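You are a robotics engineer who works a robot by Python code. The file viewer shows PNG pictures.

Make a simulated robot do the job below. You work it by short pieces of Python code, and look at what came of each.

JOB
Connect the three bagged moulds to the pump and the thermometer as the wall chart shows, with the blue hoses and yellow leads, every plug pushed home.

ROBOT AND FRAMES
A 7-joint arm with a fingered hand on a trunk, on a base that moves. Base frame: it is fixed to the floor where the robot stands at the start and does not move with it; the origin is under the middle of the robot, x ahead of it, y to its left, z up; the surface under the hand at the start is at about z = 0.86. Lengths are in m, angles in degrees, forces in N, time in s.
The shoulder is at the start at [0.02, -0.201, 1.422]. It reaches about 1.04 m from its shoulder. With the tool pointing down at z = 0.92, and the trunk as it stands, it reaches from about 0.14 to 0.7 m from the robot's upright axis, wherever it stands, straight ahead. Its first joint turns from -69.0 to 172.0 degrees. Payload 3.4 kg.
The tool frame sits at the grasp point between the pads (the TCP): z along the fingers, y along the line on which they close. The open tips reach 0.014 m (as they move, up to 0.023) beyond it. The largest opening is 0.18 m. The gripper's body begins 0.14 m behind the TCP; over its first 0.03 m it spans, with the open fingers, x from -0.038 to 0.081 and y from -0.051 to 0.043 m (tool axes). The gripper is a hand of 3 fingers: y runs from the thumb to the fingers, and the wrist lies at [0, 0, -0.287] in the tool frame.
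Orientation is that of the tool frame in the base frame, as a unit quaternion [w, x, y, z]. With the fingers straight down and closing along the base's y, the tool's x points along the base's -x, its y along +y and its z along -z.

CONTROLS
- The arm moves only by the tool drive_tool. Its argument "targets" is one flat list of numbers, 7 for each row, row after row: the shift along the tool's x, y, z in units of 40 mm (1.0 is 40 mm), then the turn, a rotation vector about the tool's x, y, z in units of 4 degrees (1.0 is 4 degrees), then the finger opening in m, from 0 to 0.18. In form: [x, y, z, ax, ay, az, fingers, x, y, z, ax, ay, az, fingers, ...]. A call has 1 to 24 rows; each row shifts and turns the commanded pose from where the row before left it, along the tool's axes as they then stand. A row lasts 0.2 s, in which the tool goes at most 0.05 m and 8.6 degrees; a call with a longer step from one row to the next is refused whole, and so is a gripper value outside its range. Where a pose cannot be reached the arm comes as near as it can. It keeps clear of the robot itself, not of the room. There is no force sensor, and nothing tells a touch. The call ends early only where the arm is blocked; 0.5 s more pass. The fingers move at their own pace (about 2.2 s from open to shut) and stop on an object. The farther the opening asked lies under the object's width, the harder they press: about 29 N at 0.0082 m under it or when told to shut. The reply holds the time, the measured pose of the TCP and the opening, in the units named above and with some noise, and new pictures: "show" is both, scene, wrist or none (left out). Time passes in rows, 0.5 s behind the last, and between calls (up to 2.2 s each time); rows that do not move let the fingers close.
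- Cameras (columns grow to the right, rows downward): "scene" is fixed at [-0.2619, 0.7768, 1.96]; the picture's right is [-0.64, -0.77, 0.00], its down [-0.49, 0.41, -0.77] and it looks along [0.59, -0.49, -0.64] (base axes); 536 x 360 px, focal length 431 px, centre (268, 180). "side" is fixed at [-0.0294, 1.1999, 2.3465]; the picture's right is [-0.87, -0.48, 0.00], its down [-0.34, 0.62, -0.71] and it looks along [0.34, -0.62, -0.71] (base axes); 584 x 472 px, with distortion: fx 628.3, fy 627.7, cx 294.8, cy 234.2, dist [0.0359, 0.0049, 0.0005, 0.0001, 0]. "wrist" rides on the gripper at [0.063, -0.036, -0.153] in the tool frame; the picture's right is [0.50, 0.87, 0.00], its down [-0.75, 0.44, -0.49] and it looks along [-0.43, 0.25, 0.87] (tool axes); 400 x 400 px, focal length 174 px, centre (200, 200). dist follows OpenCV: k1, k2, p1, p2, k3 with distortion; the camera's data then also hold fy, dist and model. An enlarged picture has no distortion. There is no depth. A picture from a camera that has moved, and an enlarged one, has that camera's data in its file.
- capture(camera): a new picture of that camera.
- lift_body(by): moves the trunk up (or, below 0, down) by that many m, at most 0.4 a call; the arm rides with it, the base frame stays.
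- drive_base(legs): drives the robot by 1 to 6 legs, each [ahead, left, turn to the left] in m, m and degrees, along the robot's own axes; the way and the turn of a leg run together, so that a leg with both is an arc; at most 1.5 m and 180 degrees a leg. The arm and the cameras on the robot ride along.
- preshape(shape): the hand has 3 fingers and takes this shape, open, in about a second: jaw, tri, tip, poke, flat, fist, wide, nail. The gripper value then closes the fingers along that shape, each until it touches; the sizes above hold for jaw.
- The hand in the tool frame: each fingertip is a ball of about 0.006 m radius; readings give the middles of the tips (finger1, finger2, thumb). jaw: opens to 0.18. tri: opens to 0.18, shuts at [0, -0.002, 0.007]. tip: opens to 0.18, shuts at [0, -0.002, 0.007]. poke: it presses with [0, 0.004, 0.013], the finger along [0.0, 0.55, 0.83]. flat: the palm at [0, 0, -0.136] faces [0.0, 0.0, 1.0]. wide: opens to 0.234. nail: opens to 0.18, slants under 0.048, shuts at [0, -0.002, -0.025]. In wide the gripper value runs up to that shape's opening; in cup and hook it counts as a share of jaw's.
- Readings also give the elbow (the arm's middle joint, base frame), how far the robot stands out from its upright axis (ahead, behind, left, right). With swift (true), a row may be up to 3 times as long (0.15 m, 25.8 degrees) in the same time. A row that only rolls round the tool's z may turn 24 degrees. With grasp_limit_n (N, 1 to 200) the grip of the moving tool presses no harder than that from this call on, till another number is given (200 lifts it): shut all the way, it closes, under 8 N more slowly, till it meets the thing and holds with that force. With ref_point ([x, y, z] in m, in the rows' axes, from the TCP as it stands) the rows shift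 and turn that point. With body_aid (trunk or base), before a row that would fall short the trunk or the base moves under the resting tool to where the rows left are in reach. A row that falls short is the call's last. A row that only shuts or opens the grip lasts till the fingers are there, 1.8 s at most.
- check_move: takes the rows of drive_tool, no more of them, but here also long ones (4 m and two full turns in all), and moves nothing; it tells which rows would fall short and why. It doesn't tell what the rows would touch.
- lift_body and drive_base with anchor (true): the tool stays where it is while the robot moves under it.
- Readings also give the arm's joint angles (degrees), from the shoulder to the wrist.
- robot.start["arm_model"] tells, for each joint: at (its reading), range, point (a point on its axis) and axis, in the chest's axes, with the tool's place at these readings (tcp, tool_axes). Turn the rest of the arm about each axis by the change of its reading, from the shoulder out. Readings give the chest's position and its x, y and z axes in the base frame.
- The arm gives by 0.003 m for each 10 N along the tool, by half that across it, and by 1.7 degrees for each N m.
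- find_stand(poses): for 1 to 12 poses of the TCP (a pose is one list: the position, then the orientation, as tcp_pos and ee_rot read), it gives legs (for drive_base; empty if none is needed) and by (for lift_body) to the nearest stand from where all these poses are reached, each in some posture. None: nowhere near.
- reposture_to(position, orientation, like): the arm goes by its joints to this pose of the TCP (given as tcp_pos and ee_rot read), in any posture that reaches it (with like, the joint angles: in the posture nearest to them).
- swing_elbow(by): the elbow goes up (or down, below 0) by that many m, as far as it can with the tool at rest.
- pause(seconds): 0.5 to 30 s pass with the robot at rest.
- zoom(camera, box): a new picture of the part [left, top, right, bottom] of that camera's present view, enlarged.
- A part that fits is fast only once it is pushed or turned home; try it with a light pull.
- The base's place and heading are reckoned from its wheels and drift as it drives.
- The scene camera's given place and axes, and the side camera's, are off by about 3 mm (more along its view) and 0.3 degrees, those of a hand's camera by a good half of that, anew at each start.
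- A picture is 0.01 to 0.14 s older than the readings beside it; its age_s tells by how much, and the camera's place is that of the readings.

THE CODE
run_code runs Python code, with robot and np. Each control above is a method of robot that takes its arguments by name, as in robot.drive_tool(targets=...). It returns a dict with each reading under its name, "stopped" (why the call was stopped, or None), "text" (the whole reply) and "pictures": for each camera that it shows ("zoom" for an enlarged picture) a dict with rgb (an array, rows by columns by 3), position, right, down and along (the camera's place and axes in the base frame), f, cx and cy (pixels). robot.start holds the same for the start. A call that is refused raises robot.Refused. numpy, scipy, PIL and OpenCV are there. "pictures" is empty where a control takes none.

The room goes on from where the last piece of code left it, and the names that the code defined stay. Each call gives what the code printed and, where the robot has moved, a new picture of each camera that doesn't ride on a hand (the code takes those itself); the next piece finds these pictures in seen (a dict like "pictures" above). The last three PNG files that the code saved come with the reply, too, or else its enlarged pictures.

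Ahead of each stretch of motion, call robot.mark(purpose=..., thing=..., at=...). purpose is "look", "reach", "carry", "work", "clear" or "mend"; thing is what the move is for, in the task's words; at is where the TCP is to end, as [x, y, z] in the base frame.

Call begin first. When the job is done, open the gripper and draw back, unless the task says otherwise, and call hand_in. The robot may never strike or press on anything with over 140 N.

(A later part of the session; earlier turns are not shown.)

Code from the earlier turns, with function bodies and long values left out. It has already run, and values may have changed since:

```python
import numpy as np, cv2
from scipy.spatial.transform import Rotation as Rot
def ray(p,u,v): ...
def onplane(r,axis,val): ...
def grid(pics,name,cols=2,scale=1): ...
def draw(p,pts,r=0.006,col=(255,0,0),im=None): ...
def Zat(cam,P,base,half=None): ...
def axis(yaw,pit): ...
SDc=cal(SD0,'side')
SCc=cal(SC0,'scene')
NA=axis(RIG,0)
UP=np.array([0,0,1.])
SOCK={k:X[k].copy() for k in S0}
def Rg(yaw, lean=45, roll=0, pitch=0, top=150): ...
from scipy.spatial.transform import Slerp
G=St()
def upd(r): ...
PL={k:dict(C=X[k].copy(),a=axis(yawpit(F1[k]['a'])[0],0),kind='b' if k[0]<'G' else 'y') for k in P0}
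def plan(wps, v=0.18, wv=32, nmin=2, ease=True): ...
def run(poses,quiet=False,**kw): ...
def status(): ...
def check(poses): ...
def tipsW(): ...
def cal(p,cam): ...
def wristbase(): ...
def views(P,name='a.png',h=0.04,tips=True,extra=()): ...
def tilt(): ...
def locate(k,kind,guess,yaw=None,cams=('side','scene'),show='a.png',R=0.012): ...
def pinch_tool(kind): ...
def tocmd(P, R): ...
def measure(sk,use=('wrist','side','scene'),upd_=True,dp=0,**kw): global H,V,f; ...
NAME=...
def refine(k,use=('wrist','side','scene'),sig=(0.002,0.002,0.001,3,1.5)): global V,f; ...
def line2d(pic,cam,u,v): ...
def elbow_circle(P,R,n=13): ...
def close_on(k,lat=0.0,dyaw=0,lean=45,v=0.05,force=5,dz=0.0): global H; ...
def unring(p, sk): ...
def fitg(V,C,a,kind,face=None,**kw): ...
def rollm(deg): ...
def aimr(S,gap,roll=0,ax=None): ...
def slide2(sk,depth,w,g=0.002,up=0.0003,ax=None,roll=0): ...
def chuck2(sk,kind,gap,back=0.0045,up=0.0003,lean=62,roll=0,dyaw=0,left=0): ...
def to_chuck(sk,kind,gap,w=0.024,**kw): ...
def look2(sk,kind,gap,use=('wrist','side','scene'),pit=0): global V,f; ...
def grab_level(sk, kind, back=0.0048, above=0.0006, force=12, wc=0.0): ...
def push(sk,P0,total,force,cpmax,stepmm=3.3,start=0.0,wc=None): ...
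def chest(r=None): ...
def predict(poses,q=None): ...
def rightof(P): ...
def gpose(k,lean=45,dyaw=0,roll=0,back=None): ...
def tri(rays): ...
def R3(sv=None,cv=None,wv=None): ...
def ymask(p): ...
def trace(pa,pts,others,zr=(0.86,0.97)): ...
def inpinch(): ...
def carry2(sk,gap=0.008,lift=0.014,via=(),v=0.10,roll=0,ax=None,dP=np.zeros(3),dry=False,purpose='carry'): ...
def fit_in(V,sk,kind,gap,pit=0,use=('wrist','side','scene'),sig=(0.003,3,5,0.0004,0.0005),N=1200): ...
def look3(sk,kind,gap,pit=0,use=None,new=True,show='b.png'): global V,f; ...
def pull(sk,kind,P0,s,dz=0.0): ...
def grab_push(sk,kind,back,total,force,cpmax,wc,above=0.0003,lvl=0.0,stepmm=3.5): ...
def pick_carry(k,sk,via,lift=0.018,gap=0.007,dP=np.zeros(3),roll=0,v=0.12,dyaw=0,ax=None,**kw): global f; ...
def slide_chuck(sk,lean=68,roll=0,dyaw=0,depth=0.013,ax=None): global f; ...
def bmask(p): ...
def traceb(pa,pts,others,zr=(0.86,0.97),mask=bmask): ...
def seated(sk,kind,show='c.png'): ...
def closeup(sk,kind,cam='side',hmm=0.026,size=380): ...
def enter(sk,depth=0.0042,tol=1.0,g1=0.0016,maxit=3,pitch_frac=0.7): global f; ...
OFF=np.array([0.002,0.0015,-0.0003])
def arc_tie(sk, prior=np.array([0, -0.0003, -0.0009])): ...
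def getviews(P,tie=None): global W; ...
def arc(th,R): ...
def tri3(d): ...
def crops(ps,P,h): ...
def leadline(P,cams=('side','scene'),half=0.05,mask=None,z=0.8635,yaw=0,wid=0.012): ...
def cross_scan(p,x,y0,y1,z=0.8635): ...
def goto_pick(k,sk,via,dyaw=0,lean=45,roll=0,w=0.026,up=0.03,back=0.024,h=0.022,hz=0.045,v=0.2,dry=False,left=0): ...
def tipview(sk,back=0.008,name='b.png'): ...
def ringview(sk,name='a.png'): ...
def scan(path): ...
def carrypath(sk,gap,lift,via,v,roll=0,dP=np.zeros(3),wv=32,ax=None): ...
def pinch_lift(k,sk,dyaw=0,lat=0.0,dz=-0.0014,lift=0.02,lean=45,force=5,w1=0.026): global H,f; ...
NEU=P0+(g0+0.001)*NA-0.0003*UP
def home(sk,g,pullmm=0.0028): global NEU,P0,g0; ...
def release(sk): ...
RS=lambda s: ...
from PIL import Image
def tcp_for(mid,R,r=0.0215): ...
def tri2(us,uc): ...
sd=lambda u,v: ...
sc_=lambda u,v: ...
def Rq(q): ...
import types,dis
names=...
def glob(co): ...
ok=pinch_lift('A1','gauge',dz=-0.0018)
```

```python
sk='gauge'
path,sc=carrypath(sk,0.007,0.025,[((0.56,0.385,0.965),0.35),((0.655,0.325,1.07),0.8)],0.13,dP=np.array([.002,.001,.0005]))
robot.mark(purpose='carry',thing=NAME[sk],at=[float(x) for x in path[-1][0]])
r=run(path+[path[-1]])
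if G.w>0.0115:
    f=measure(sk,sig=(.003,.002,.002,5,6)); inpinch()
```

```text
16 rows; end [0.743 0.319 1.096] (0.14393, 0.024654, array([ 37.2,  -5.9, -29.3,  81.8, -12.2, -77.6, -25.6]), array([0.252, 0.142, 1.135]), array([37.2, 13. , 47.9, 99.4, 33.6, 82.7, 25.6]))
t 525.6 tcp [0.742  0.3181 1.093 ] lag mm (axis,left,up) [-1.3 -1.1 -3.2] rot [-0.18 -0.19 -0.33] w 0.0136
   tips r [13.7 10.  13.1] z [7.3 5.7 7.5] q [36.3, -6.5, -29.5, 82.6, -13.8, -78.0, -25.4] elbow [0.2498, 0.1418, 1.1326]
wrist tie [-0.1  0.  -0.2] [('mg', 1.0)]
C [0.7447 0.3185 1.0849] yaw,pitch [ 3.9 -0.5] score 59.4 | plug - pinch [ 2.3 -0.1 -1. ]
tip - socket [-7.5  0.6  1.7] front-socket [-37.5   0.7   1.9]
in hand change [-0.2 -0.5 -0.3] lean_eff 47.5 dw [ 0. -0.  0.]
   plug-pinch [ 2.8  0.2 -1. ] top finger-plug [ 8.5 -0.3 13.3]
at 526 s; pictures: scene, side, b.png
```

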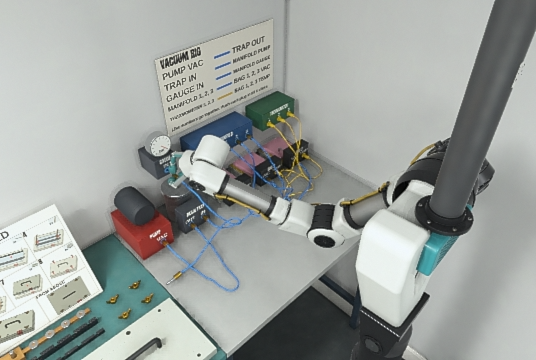

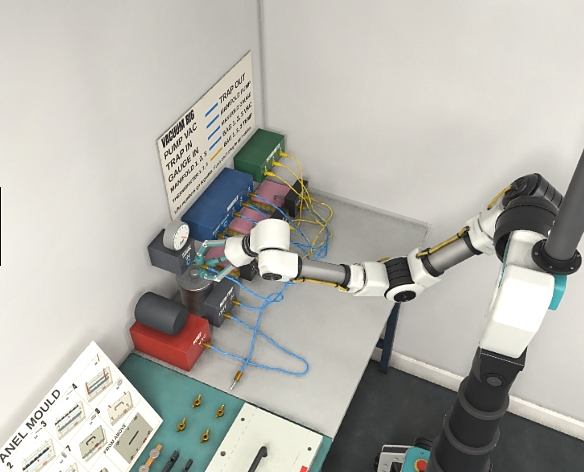

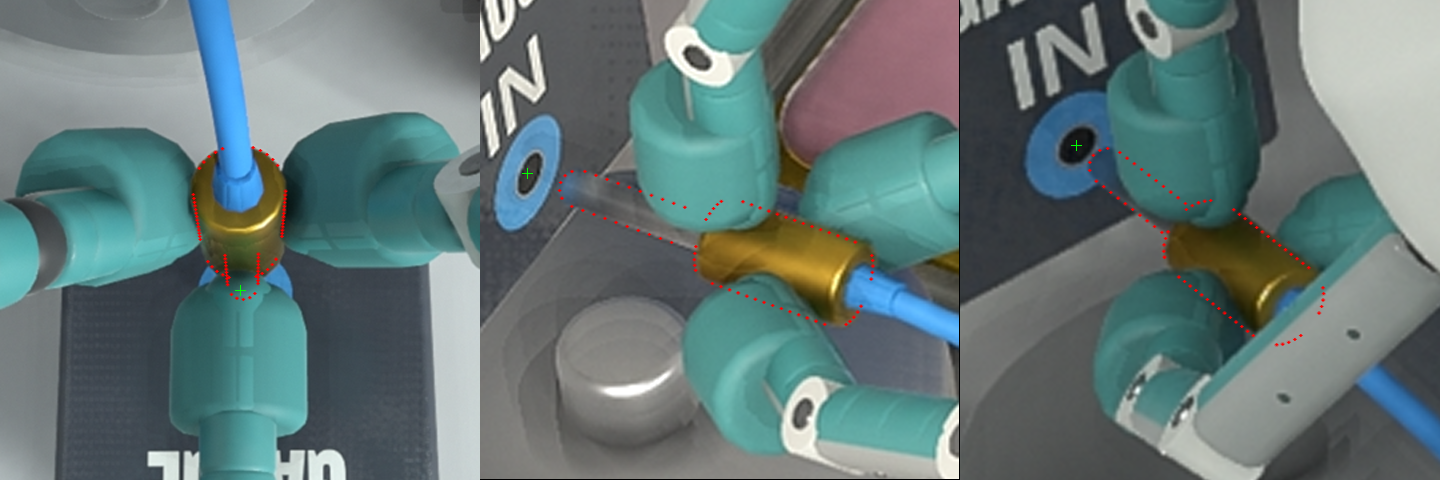

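```python
Pd_=np.array([0.80,0.32,1.15])
ps={c_:cal(Zat(c_,Pd_,b_),c_) for c_,b_ in (('side',SDc),('scene',SCc))}
pts=[SOCK['gauge']+z_*UP for z_ in np.arange(0,0.13,0.01)]
qs_=crops(ps,Pd_,0.08)
grid([draw(q_,pts,0.0005,(0,255,0)) for q_ in qs_.values()],'a.png',2)
print(tri([ray(SDc,181,237),ray(SCc,159,145)]))
```

```text
(array([0.79621615, 0.33127031, 1.18588846]), [0.2, 0.2])
at 526 s; pictures: a.png
```

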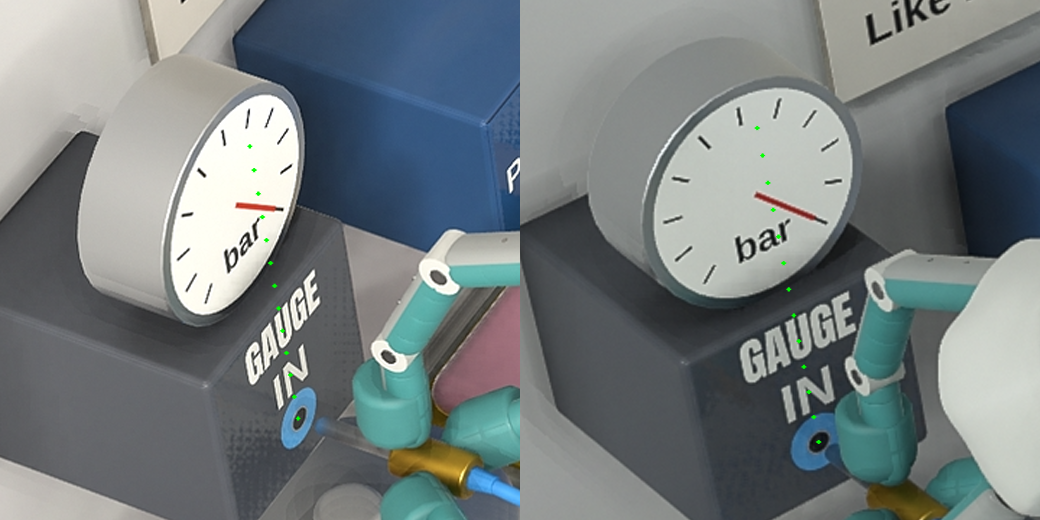

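```python
g=slide_chuck('gauge',lean=68,roll=0,depth=0.013)
```

```text
t 527.6 tcp [0.7598 0.3195 1.0924] lag mm (axis,left,up) [-3.9 -0.2 -2.1] rot [-0.45  0.08 -0.37] w 0.0131
   tips r [13.7  8.  13.1] z [7.3 6.1 7.5] q [38.6, -6.5, -29.2, 78.2, -13.0, -75.6, -25.2] elbow [0.2604, 0.144, 1.144]
0.0027
wrist tie [-0.1  0.2 -0.7] [('mg', 1.0)]
C [0.7635 0.3183 1.0826] yaw,pitch [ 4.  -0.1] score 52.3 | plug - pinch [ 1.5 -0.2 -1.6]
tip - socket [11.2 -1.  -0.3] front-socket [-18.8  -0.9  -0.3]
in hand change [-0.7 -0.1 -0.6] lean_eff 47.3 dw [-0.  -0.1  0.3]
   plug-pinch [ 2.   0.  -1.6] top finger-plug [ 7.9 -0.1 12.4]
t 530.2 tcp [0.7509 0.3178 1.0822] lag mm (axis,left,up) [-2.  -2.2 -2.5] rot [-0.49 -0.06 -0.04] w 0.0257
   tips r [19.4 20.1 19.4] z [7.2 7.2 7.7] q [26.1, -1.8, -34.0, 81.4, -34.0, -52.2, -10.0] elbow [0.2, 0.1074, 1.0882]
[0.813, 0.278, 0.256, 0.271]
wrist tie [ 0.2  0.3 -0.9] [('mg', 0.79)]
gap 19.5 yaw,pit [ 2.9 -0.9] mouth [-0.6 -0.6] score 68.3 | centroid along -5.5 off plug [-0.4 -1.4] off socket [-0.2 -1.4] cmd-meas [2.2 2.  0.6] tilt 0.0029
at 530 s; pictures: scene, side, a.png, b.png
```

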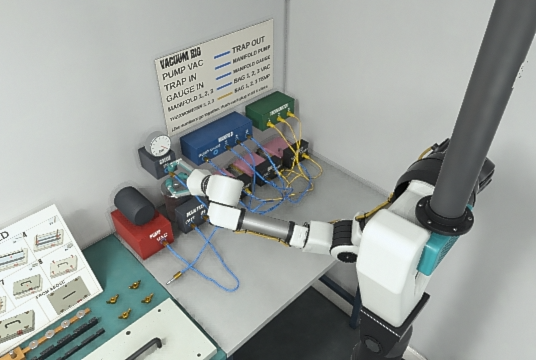

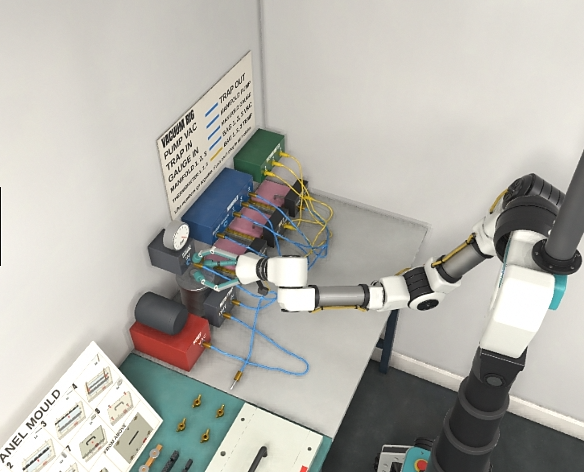

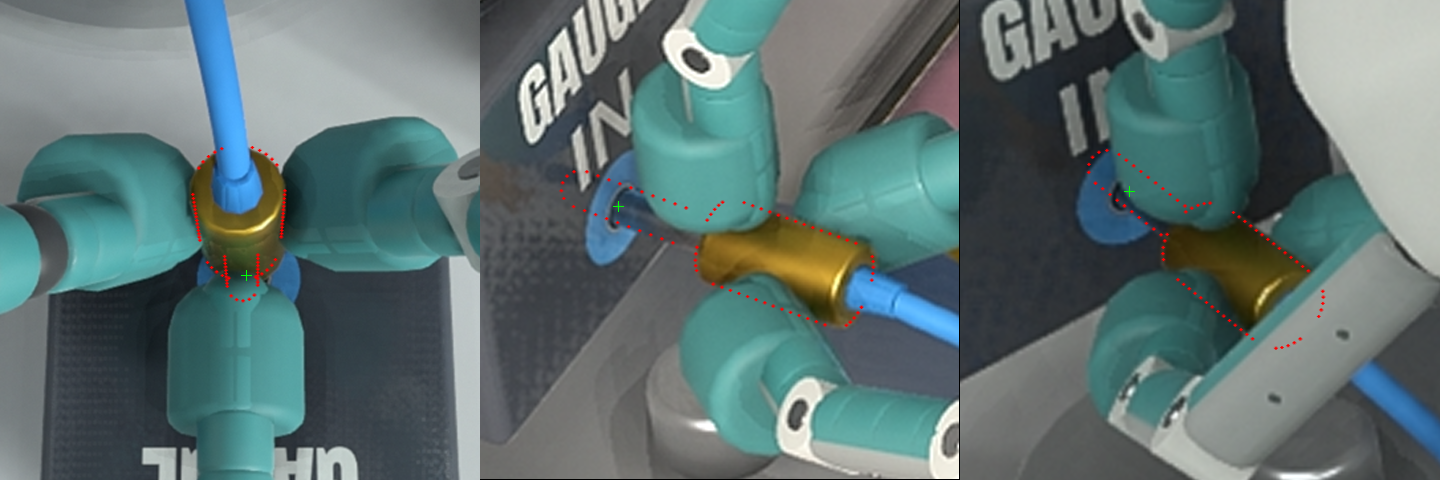

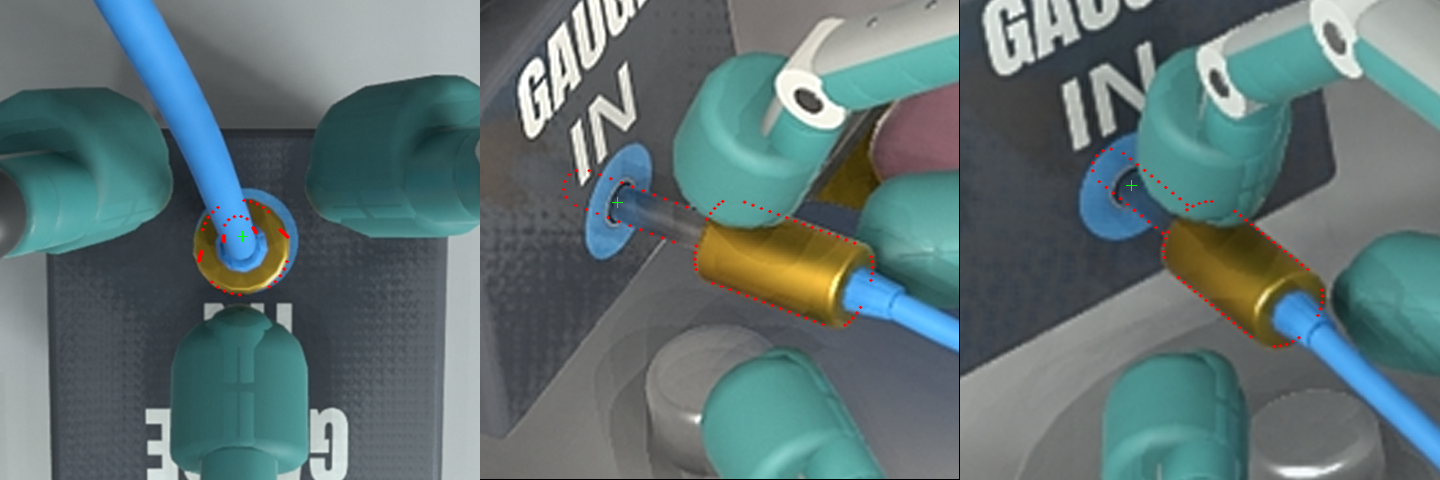

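```python
g=home('gauge',g)
```

```text
t 533.8 tcp [0.7738 0.3207 1.0854] lag mm (axis,left,up) [-9.7  0.   0.5] rot [-0.4  -0.24 -0.02] w 0.0204
   tips r [11.4  9.3 11.7] z [6.4 3.5 4.6] q [29.6, -2.5, -33.3, 75.8, -33.1, -49.6, -9.2] elbow [0.2164, 0.1129, 1.1018]
wrist tie [-0.5 -0.3 -1.2] [('mg', 0.52)]
gap 1.0 yaw,pit [ 1.6 -2.3] mouth [-0.1 -0.3] score 47.6 | centroid along -1.5 off plug [1.1 1.3] off socket [1.7 1.6] cmd-meas [10.3 -0.9 -2.2] tilt -0.0011
wrist tie [ 0.2  0.2 -0.2] [('mg', 0.58)]
gap 0.8 yaw,pit [ 2.5 -1.5] mouth [-0.4 -0.1] score 50.1 | centroid along -2.8 off plug [0.3 0.7] off socket [0.4 1. ] cmd-meas [-2.6  1.7 -0.6] tilt 0.0031
pull tilt 0.0002000000000000001
at 535 s; pictures: scene, side, a.png, b.png
```

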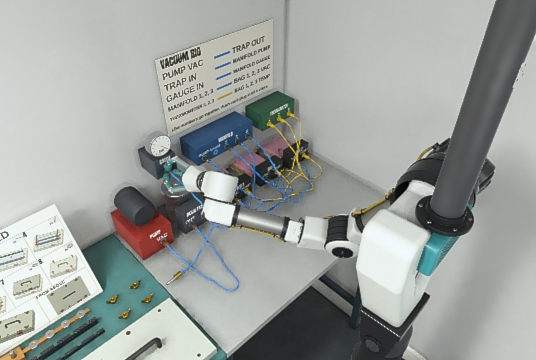

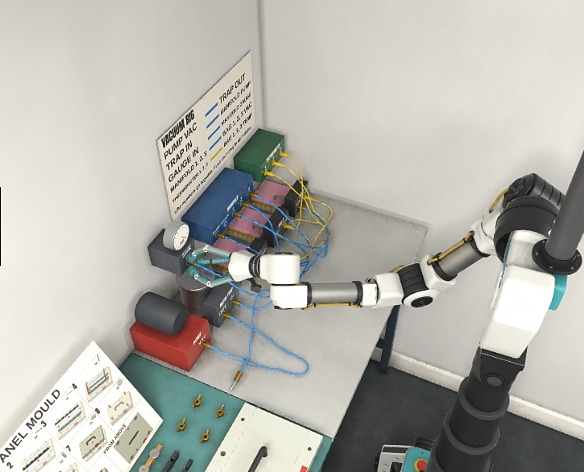

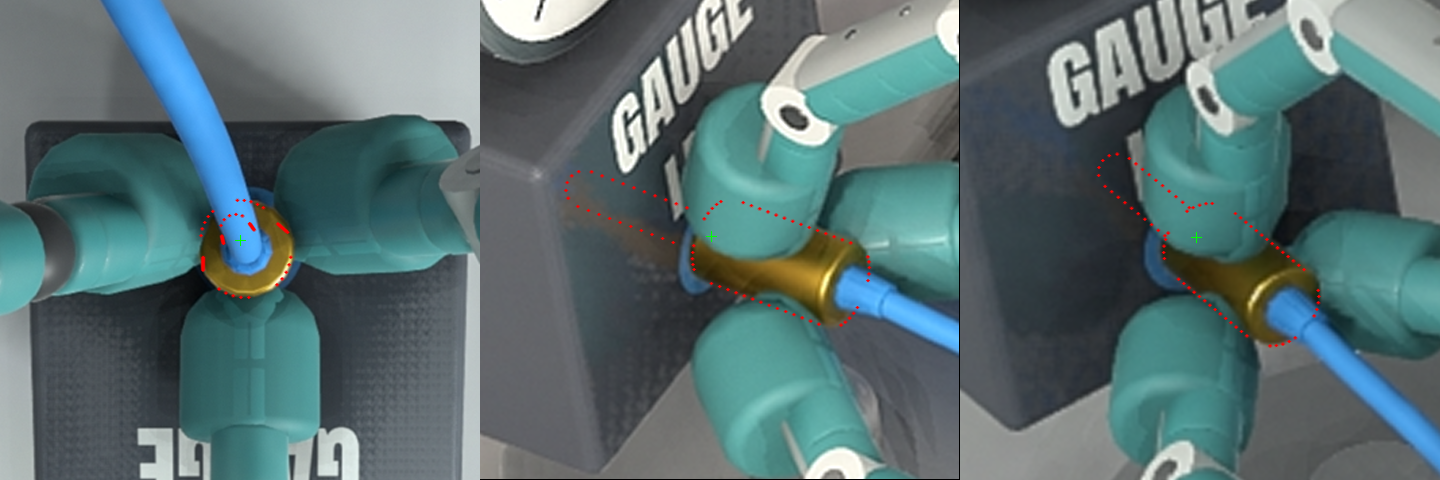

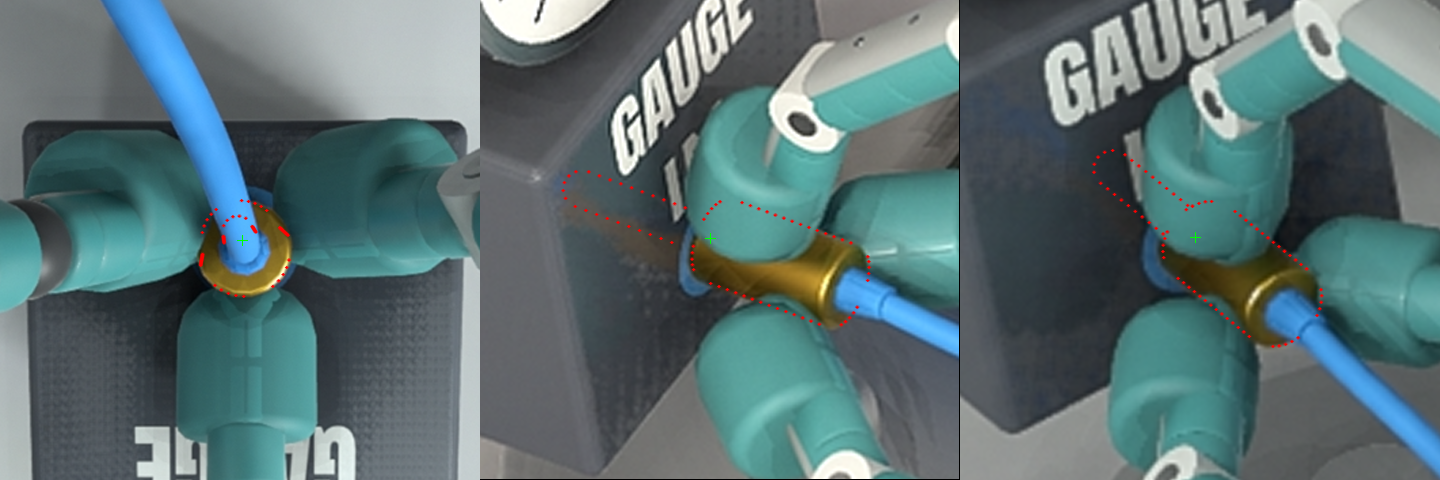

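```python
gs=onplane(ray(SDc,238,376),2,0.8694); print(gs)
f=locate('A2','b',gs[:2],yaw=85,show='a.png')
z1=robot.zoom(camera='side',box=[170,240,340,410])['pictures']['zoom']
z2=robot.zoom(camera='scene',box=[130,165,270,305])['pictures']['zoom']
grid([cv2.resize(z_['rgb'],(780,780),interpolation=cv2.INTER_CUBIC) for z_ in (z1,z2)],'c.png',2)
```

```text
[0.56549649 0.4525811  0.8694    ]
A2 [0.5657 0.4526 0.8694] 95.4 [61, 20]
at 535 s; pictures: a.png, c.png
```

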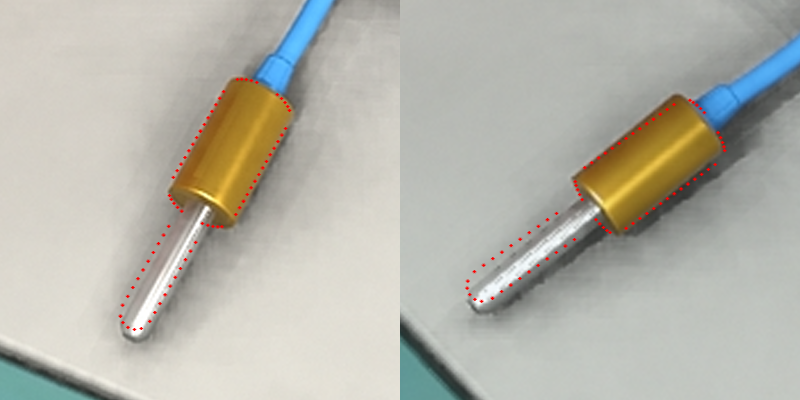

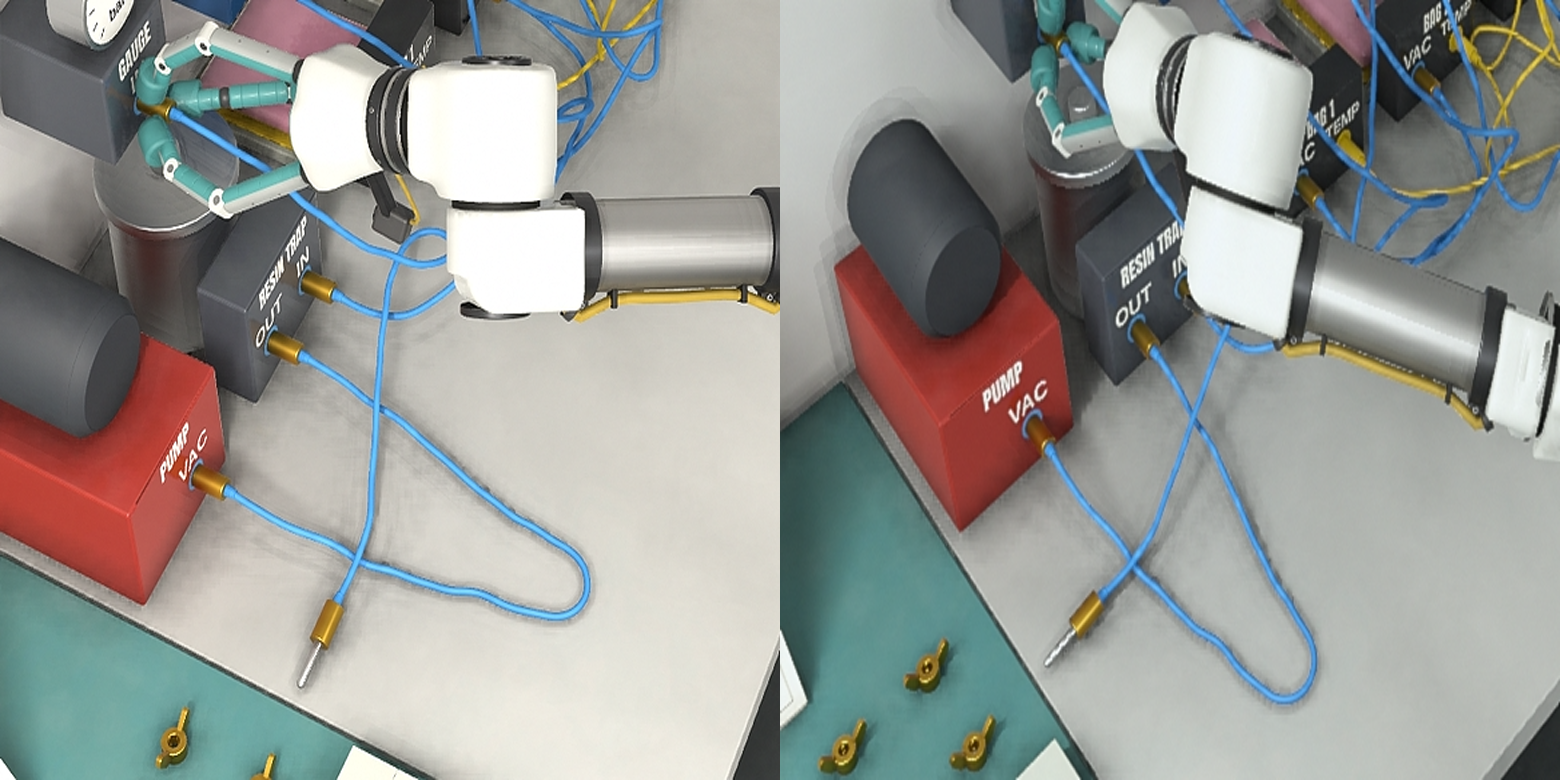

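```python
W=wristbase()
pw=robot.capture(camera='wrist')['pictures']['wrist']
Image.fromarray(pw['rgb']).resize((800,800),Image.LANCZOS).save('b.png')
z1=robot.zoom(camera='side',box=[170,240,350,420])['pictures']['zoom']
z2=robot.zoom(camera='scene',box=[130,160,280,310])['pictures']['zoom']
pa=cal(z1,'side'); pb=cal(z2,'scene'); print(pa['rgb'].shape,pb['rgb'].shape)
grid([cv2.resize(p_['rgb'],None,fx=2,fy=2,interpolation=cv2.INTER_CUBIC) for p_ in (pa,)],'a.png',1)
Vv={c_:cal(Zat(c_,PL['A2']['C'],b_),c_) for c_,b_ in (('side',SDc),('scene',SCc))}
f=fitg(Vv,PL['A2']['C']+0.0015*UP,axis(np.radians(96),np.radians(-7.5)),'b',use=('side','scene'),sig=(.001,.001,.001,3,3),show='c.png')
```

```text
(475, 584, 3) (360, 536, 3)
C [0.5654 0.4529 0.8709] yaw,pitch [94.3 -6.6] score 64.5 | plug - pinch [ 171.   199.5 -190.7]
at 535 s; pictures: b.png, a.png, c.png
```

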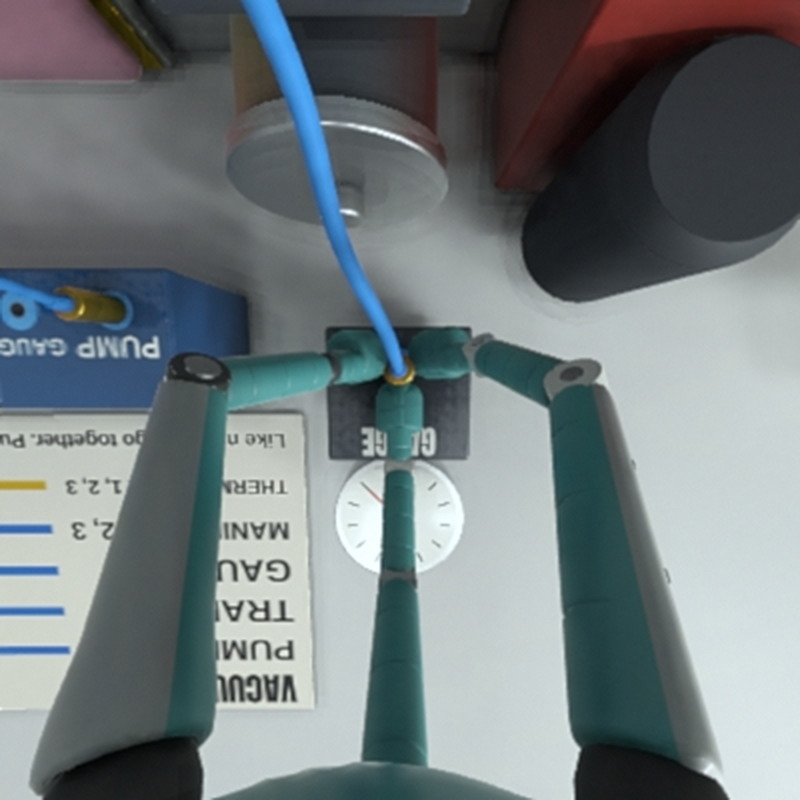

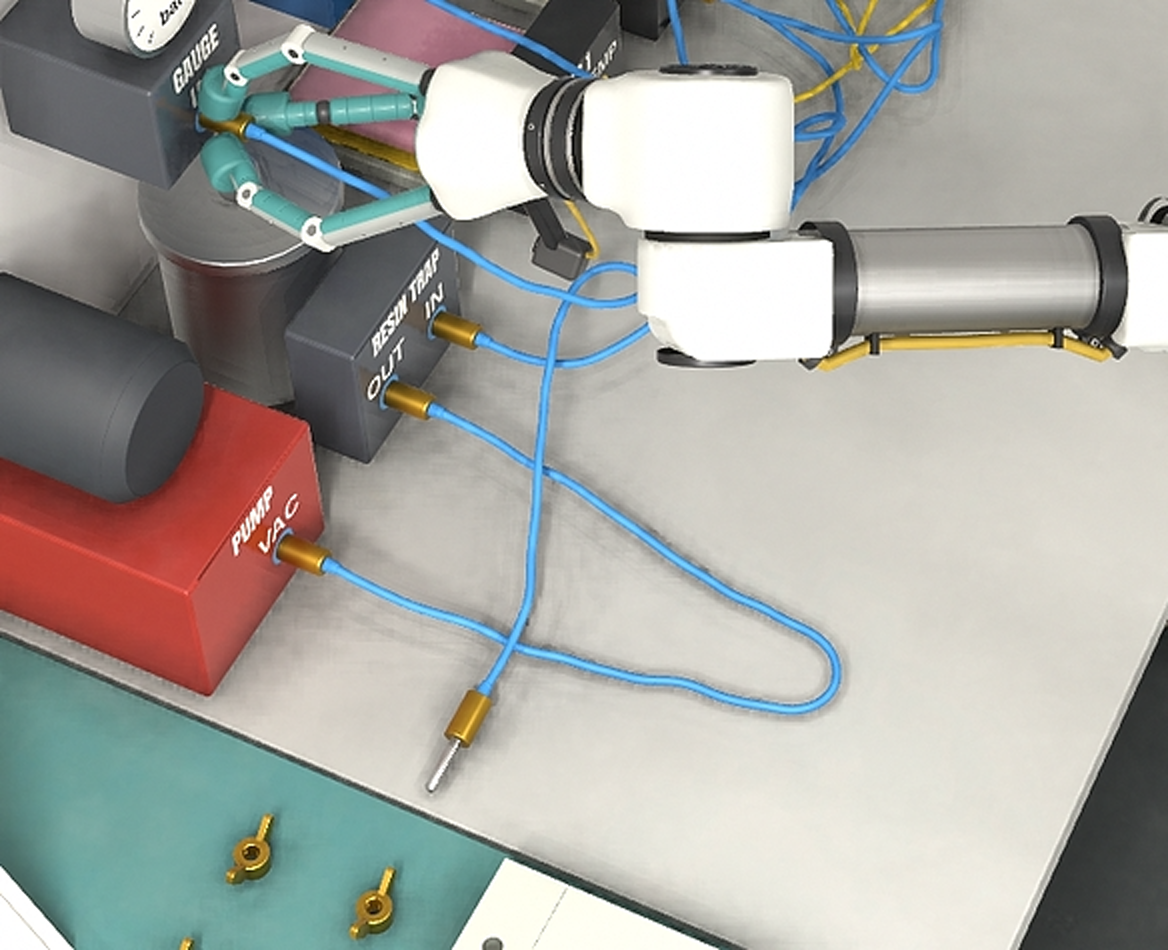

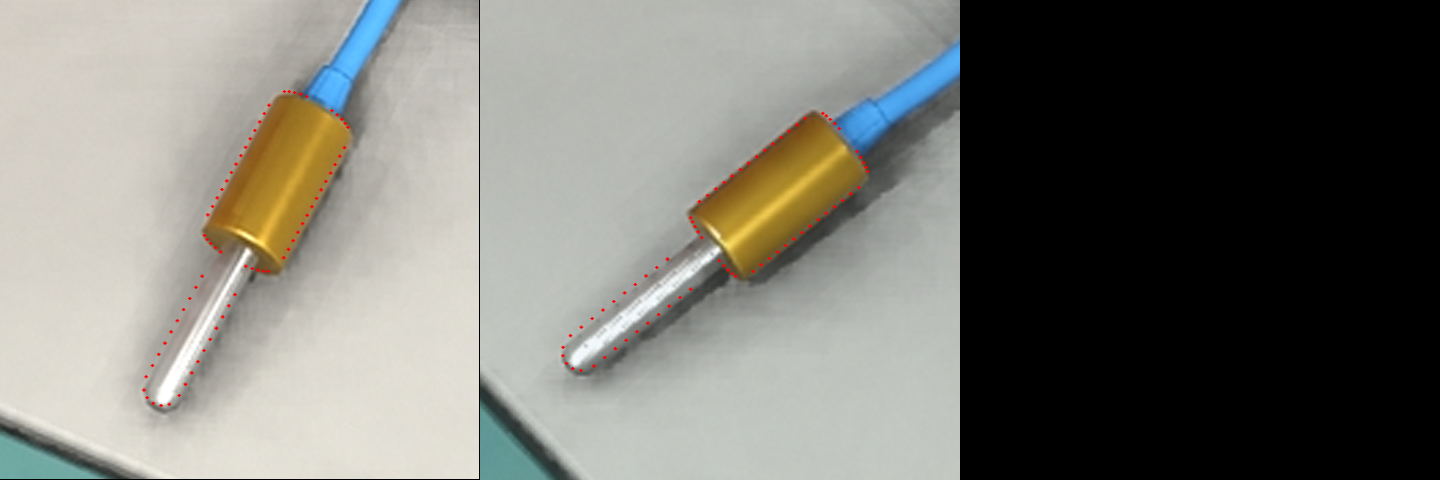

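```python
pts=[(495,672),(520,630),(531,580),(535,520),(541,440),(548,380),(556,325),(580,283),(620,266)]
T1=traceb(pa,pts,[pb],zr=(0.86,1.05))
pts=[(280,143),(330,167),(380,190),(425,230),(470,258),(520,284),(570,298),(620,303)]
wv_=cal(pw,'wrist') if False else pw
T2=traceb(pa,pts,[pb],zr=(0.9,1.1))
for u_,v_ in pts[3:]+[(636,285)]:
    print((u_,v_),[tuple(onplane(ray(pa,u_/2,v_/2),2,z_).round(3)[:2]) for z_ in (0.94,0.97,1.0,1.03)])
```

```text
(495, 672) [(0.565, 0.426, 0.877)]
(520, 630) [(0.564, 0.403, 0.886), (0.55, 0.421, 0.919)]
(531, 580) [(0.575, 0.375, 0.887)]
(535, 520) [(0.591, 0.345, 0.894)]
(541, 440) [(0.61, 0.307, 0.907), (0.588, 0.337, 0.957)]
(548, 380) [(0.623, 0.278, 0.919)]
(556, 325) []
(580, 283) []
(620, 266) []
(280, 143) [(0.751, 0.318, 1.081)]
(330, 167) [(0.719, 0.319, 1.081)]
(380, 190) []
(425, 230) [(0.681, 0.296, 1.029)]
(470, 258) [(0.659, 0.289, 1.012)]
(520, 284) []
(570, 298) []
(620, 303) []
(425, 230) [(0.729, 0.235), (0.712, 0.255), (0.696, 0.276), (0.68, 0.296)]
(470, 258) [(0.696, 0.24), (0.68, 0.26), (0.665, 0.281), (0.649, 0.301)]
(520, 284) [(0.662, 0.242), (0.647, 0.263), (0.632, 0.283), (0.618, 0.303)]
(570, 298) [(0.632, 0.237), (0.618, 0.258), (0.604, 0.278), (0.59, 0.299)]
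(620, 303) [(0.607, 0.227), (0.593, 0.248), (0.58, 0.268), (0.566, 0.289)]
(636, 285) [(0.606, 0.212), (0.592, 0.233), (0.579, 0.254), (0.565, 0.275)]
at 535 s; pictures: none, as the robot has not moved
```

```python
HA=np.array([(0.751,0.318,1.081),(0.719,0.319,1.075),(0.681,0.296,1.029),(0.659,0.289,1.012),(0.632,0.283,1.0),(0.604,0.278,1.0),(0.58,0.268,1.0),(0.572,0.245,0.985),(0.595,0.22,0.955),(0.625,0.24,0.935),(0.623,0.278,0.919),(0.61,0.307,0.907),(0.591,0.345,0.894),(0.575,0.375,0.887)])
def dens(L,n=6): return np.vstack([np.linspace(L[i],L[i+1],n,endpoint=False) for i in range(len(L)-1)])
def handpts():
    S=[((0.063,-0.036,-0.153),0.022),((0.05,-0.029,-0.165),0.015)]+[((0,0,z_),0.05) for z_ in (-0.175,-0.2,-0.24,-0.287)]
    for az in (30,150,270):
        e=np.array([np.cos(np.radians(az)),np.sin(np.radians(az)),0])
        for r_,z_ in ((0.026,0.0),(0.045,-0.018),(0.068,-0.04),(0.055,-0.08),(0.04,-0.13)): S.append((tuple(r_*e+[0,0,z_]),0.009))
    return np.array([s[0] for s in S]),np.array([s[1] for s in S])
HP,HR=handpts()
def clear(path,L):
    D=dens(L); out=[]
    for P_,R_,_ in path:
        d=np.linalg.norm((P_+HP@R_.T)[:,None]-D[None],axis=2).min(1)-HR-0.003; out.append((int(1000*d.min()),int(d.argmin())))
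    return out
CA2=np.array([0.5654,0.4529,0.8709]); YA2=94.5
def poseA2(dyaw=-7,lean=43,roll=-3,back=0.0035,zt=0.8684):
    R=Rg(np.radians(YA2+dyaw),lean,roll); p=CA2-back*axis(np.radians(YA2),0); p[2]=zt
    return p-R@pinch_tool('b'),R
Pg,Rp=poseA2(); aA=axis(np.radians(YA2),0)
Ph=Pg+0.024*UP-0.004*aA+OFF
Rs=Slerp([0,1],Rot.from_matrix([G.cR,Rp])); RR=lambda t:Rs([t]).as_matrix()[0]
wps=[(G.cp+0.035*UP-0.024*NA,RR(0.05),0.026),(np.array([0.64,0.385,1.11]),RR(0.35),0.026),(np.array([0.545,0.44,0.98]),RR(0.85),0.026),(Ph,Rp,0.026)]
path=plan(wps,v=0.2,wv=34); print(scan(path)); check(path); print(clear(path+[(Pg,Rp,0)],HA[2:]))
```

```text
(0.312168, 0.081243, array([ 41.5,  17.3, -58.7,  79.6,  66.3, -54. , -99.7]), array([2.820e-01, 1.000e-03, 1.153e+00]), array([ 41.5,  22.1,  58.7, 111.6,  66.3,  63.5,  99.7]))
15 rows; every row is in reach
fingertips at the last pose, as now bent (base frame): [[0.559, 0.446, 0.889], [0.568, 0.456, 0.9], [0.578, 0.444, 0.891]]
[(69, 18), (78, 17), (69, 17), (67, 17), (76, 17), (83, 18), (86, 18), (85, 18), (78, 18), (75, 18), (78, 18), (63, 0), (35, 0), (21, 0), (16, 3), (6, 3)]
at 535 s; pictures: scene, side
```

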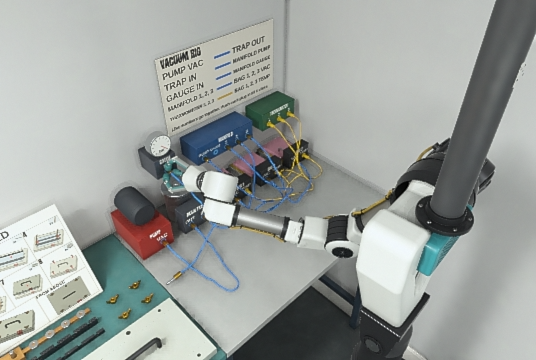

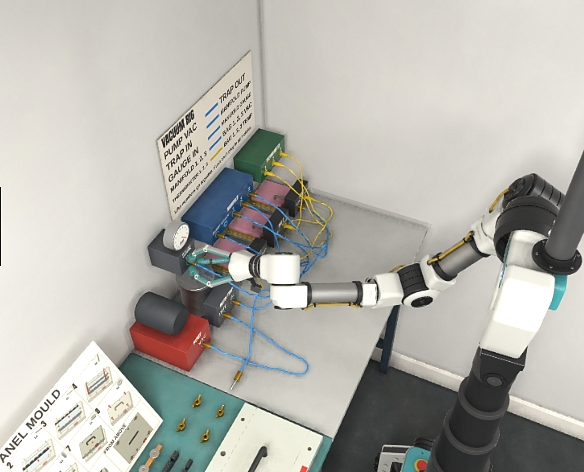

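```python
release('gauge')
Rs=Slerp([0,1],Rot.from_matrix([G.cR,Rp]))
wps=[(G.cp+0.035*UP-0.024*NA,RR(0.05),0.026),(np.array([0.64,0.385,1.11]),RR(0.35),0.026),(np.array([0.545,0.44,0.98]),RR(0.85),0.026),(Ph,Rp,0.026)]
path=plan(wps,v=0.19,wv=32)
robot.mark(purpose='reach',thing=NAME['mg'],at=[float(x) for x in Ph])
r=run(path+[path[-1]])
V=getviews(CA2+0.008*aA)
f=fitg(V,CA2,axis(np.radians(YA2),np.radians(-7)),'b',sig=(.002,.002,.001,3,3))
z1=robot.zoom(camera='side',box=[170,240,350,420])['pictures']['zoom']
z2=robot.zoom(camera='scene',box=[130,160,280,310])['pictures']['zoom']
grid([cv2.resize(z_['rgb'],(780,int(780*z_['rgb'].shape[0]/z_['rgb'].shape[1])),interpolation=cv2.INTER_CUBIC) for z_ in (z1,z2)],'c.png',2)
```

```text
t 540.0 tcp [0.5682 0.446  0.8999] lag mm (axis,left,up) [ 0.6 -1.2 -1.9] rot [-0.11 -0.15 -0.6 ] w 0.0262
   tips r [20.  19.3 18.7] z [8.3 6.8 7. ] q [41.5, 17.5, -59.7, 80.6, 65.0, -53.3, -97.8] elbow [0.2829, -0.0025, 1.1551]
wrist tie [0. 0. 0.] []
C [0.5647 0.4533 0.8718] yaw,pitch [94. -7.] score 82.7 | plug - pinch [ 12.2   1.7 -15.4]
at 540 s; pictures: scene, side, b.png, c.png
```

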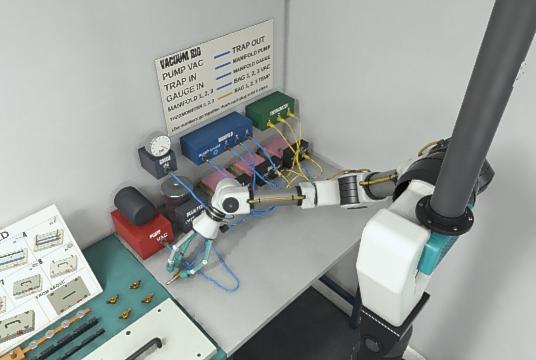

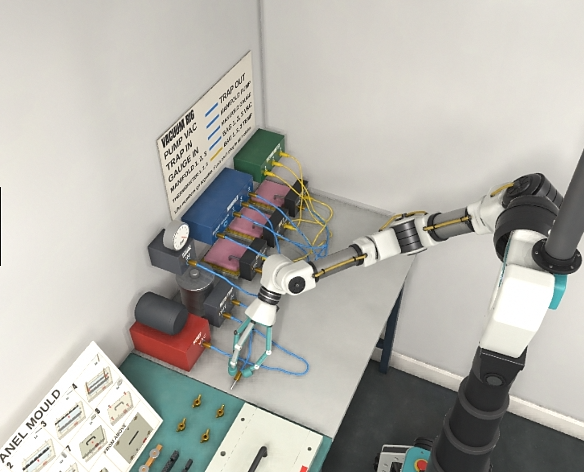

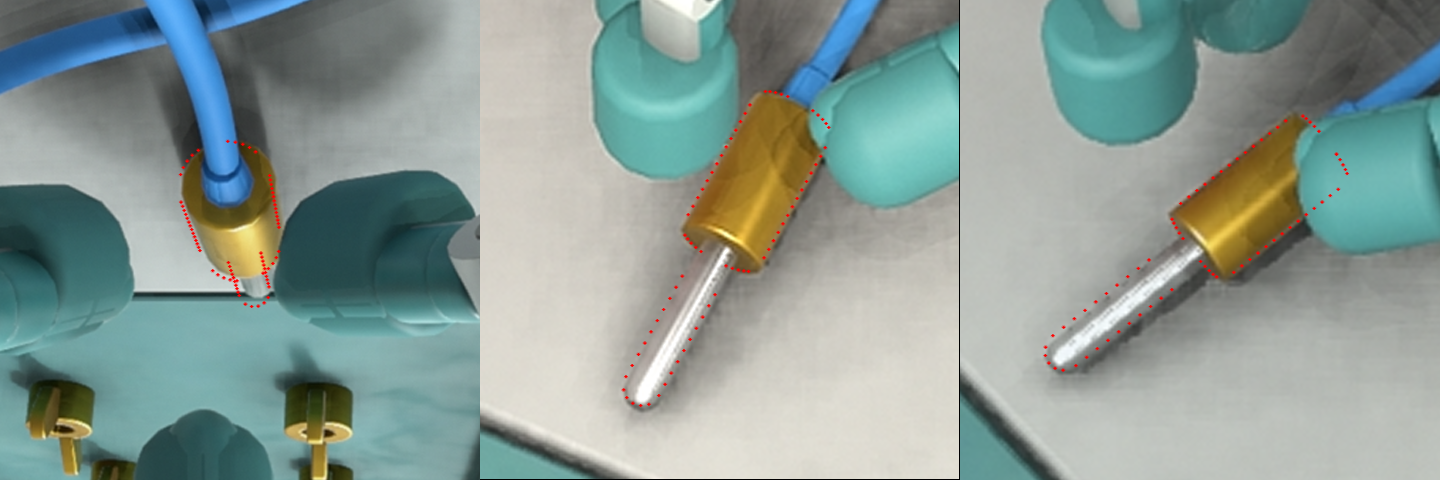

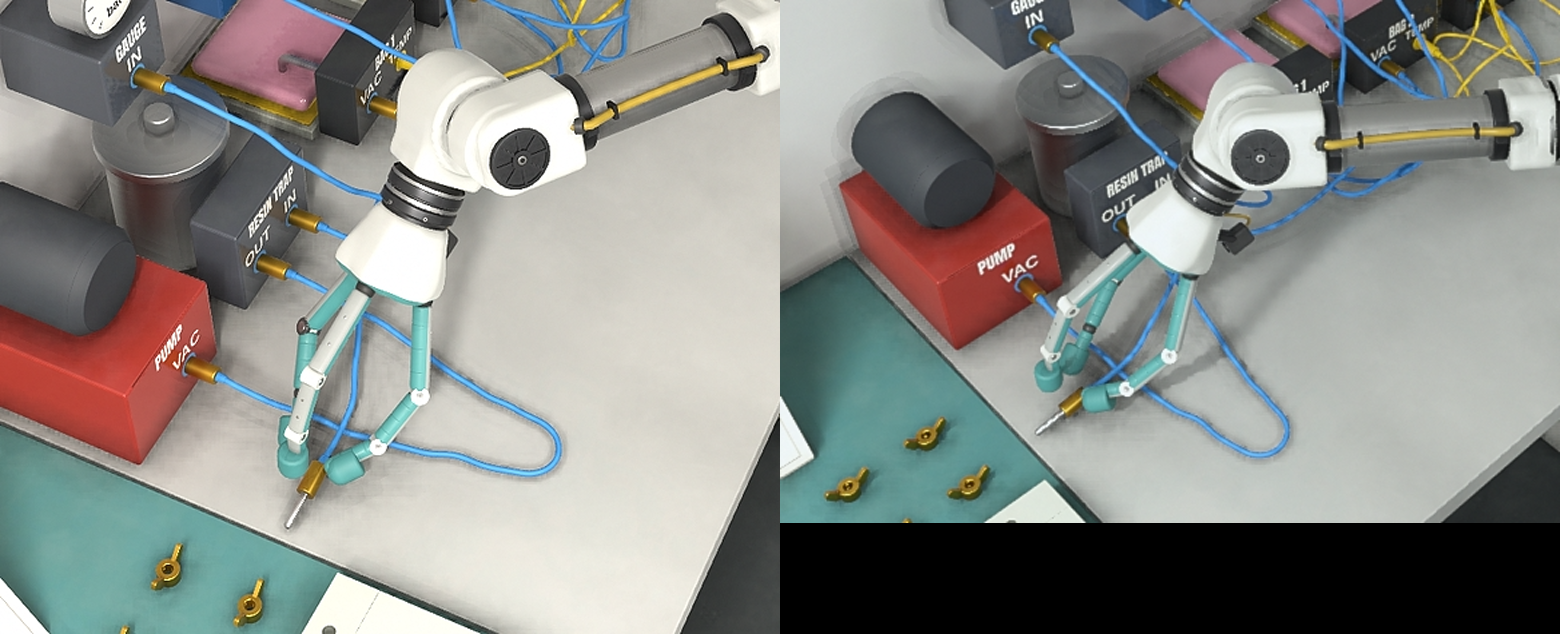

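```python
print(f['dw'],f['C'],np.array(tipsW()).round(4))
ps=views(np.array([0.566,0.452,0.89]),'a.png',h=0.04)
```

```text
[-6.47206430e-04 -5.09362507e-05 -3.24277517e-04] [0.56467109 0.45327211 0.87180179] [[0.5504 0.4444 0.8871]
 [0.5675 0.4638 0.9089]
 [0.5838 0.4419 0.89  ]]
at 540 s; pictures: a.png
```

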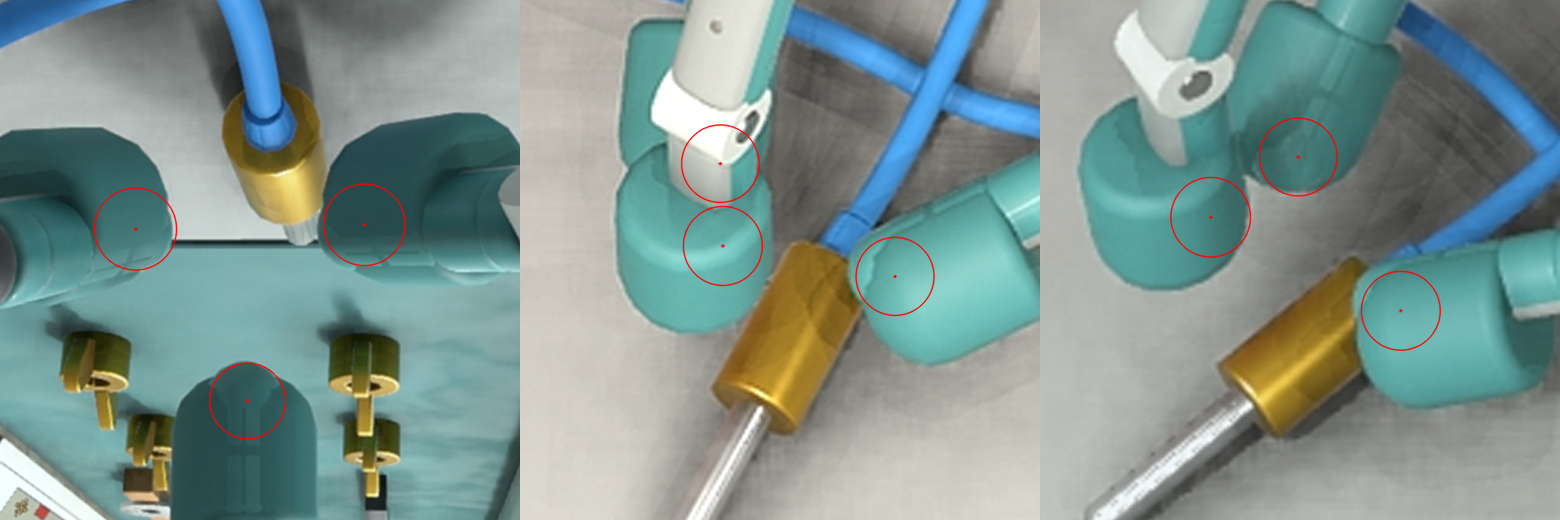

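```python
CA2=np.array([0.5642,0.4532,0.8715]); YA2=94.0; aA=axis(np.radians(YA2),0)
Pg,Rp=poseA2(dyaw=-6,lean=43,roll=-2,back=0.0035,zt=0.8684); Pc,Rc=tocmd(Pg,Rp)
path=plan([(Pc+0.012*UP-0.002*aA,Rc,0.026),(Pc+0.0015*UP,Rc,0.0235)],v=0.05)
robot.mark(purpose='reach',thing=NAME['mg'],at=[float(x) for x in Pc])
t0=tilt(); r=run(path+[(Pc,Rc,0.0235)]); print(t0,tilt(),np.array(tipsW()).round(4))
V=getviews(CA2+0.008*aA)
f=fitg(V,CA2,axis(np.radians(YA2),np.radians(-6)),'b',sig=(.002,.002,.001,3,3)); print(f['dw'])
```

```text
t 541.5 tcp [0.566  0.4505 0.878 ] lag mm (axis,left,up) [ 1.6 -1.7 -1.2] rot [-0.03 -0.41 -0.48] w 0.0241
   tips r [17.6 17.7 16.5] z [7.  7.1 6.5] q [41.4, 15.6, -60.0, 76.1, 67.1, -52.4, -101.5] elbow [0.2817, 0.0107, 1.1499]
0.0032 0.0026 [[0.5503 0.4506 0.8673]
 [0.5664 0.4682 0.8849]
 [0.5805 0.4482 0.868 ]]
wrist tie [0. 0. 0.] []
C [0.563  0.4542 0.8714] yaw,pitch [99.9 -5.7] score 78.4 | plug - pinch [4.7 1.4 3.5]
[ 1.36836003e-04  9.56850547e-06 -1.57458133e-04]
at 542 s; pictures: scene, side, b.png
```

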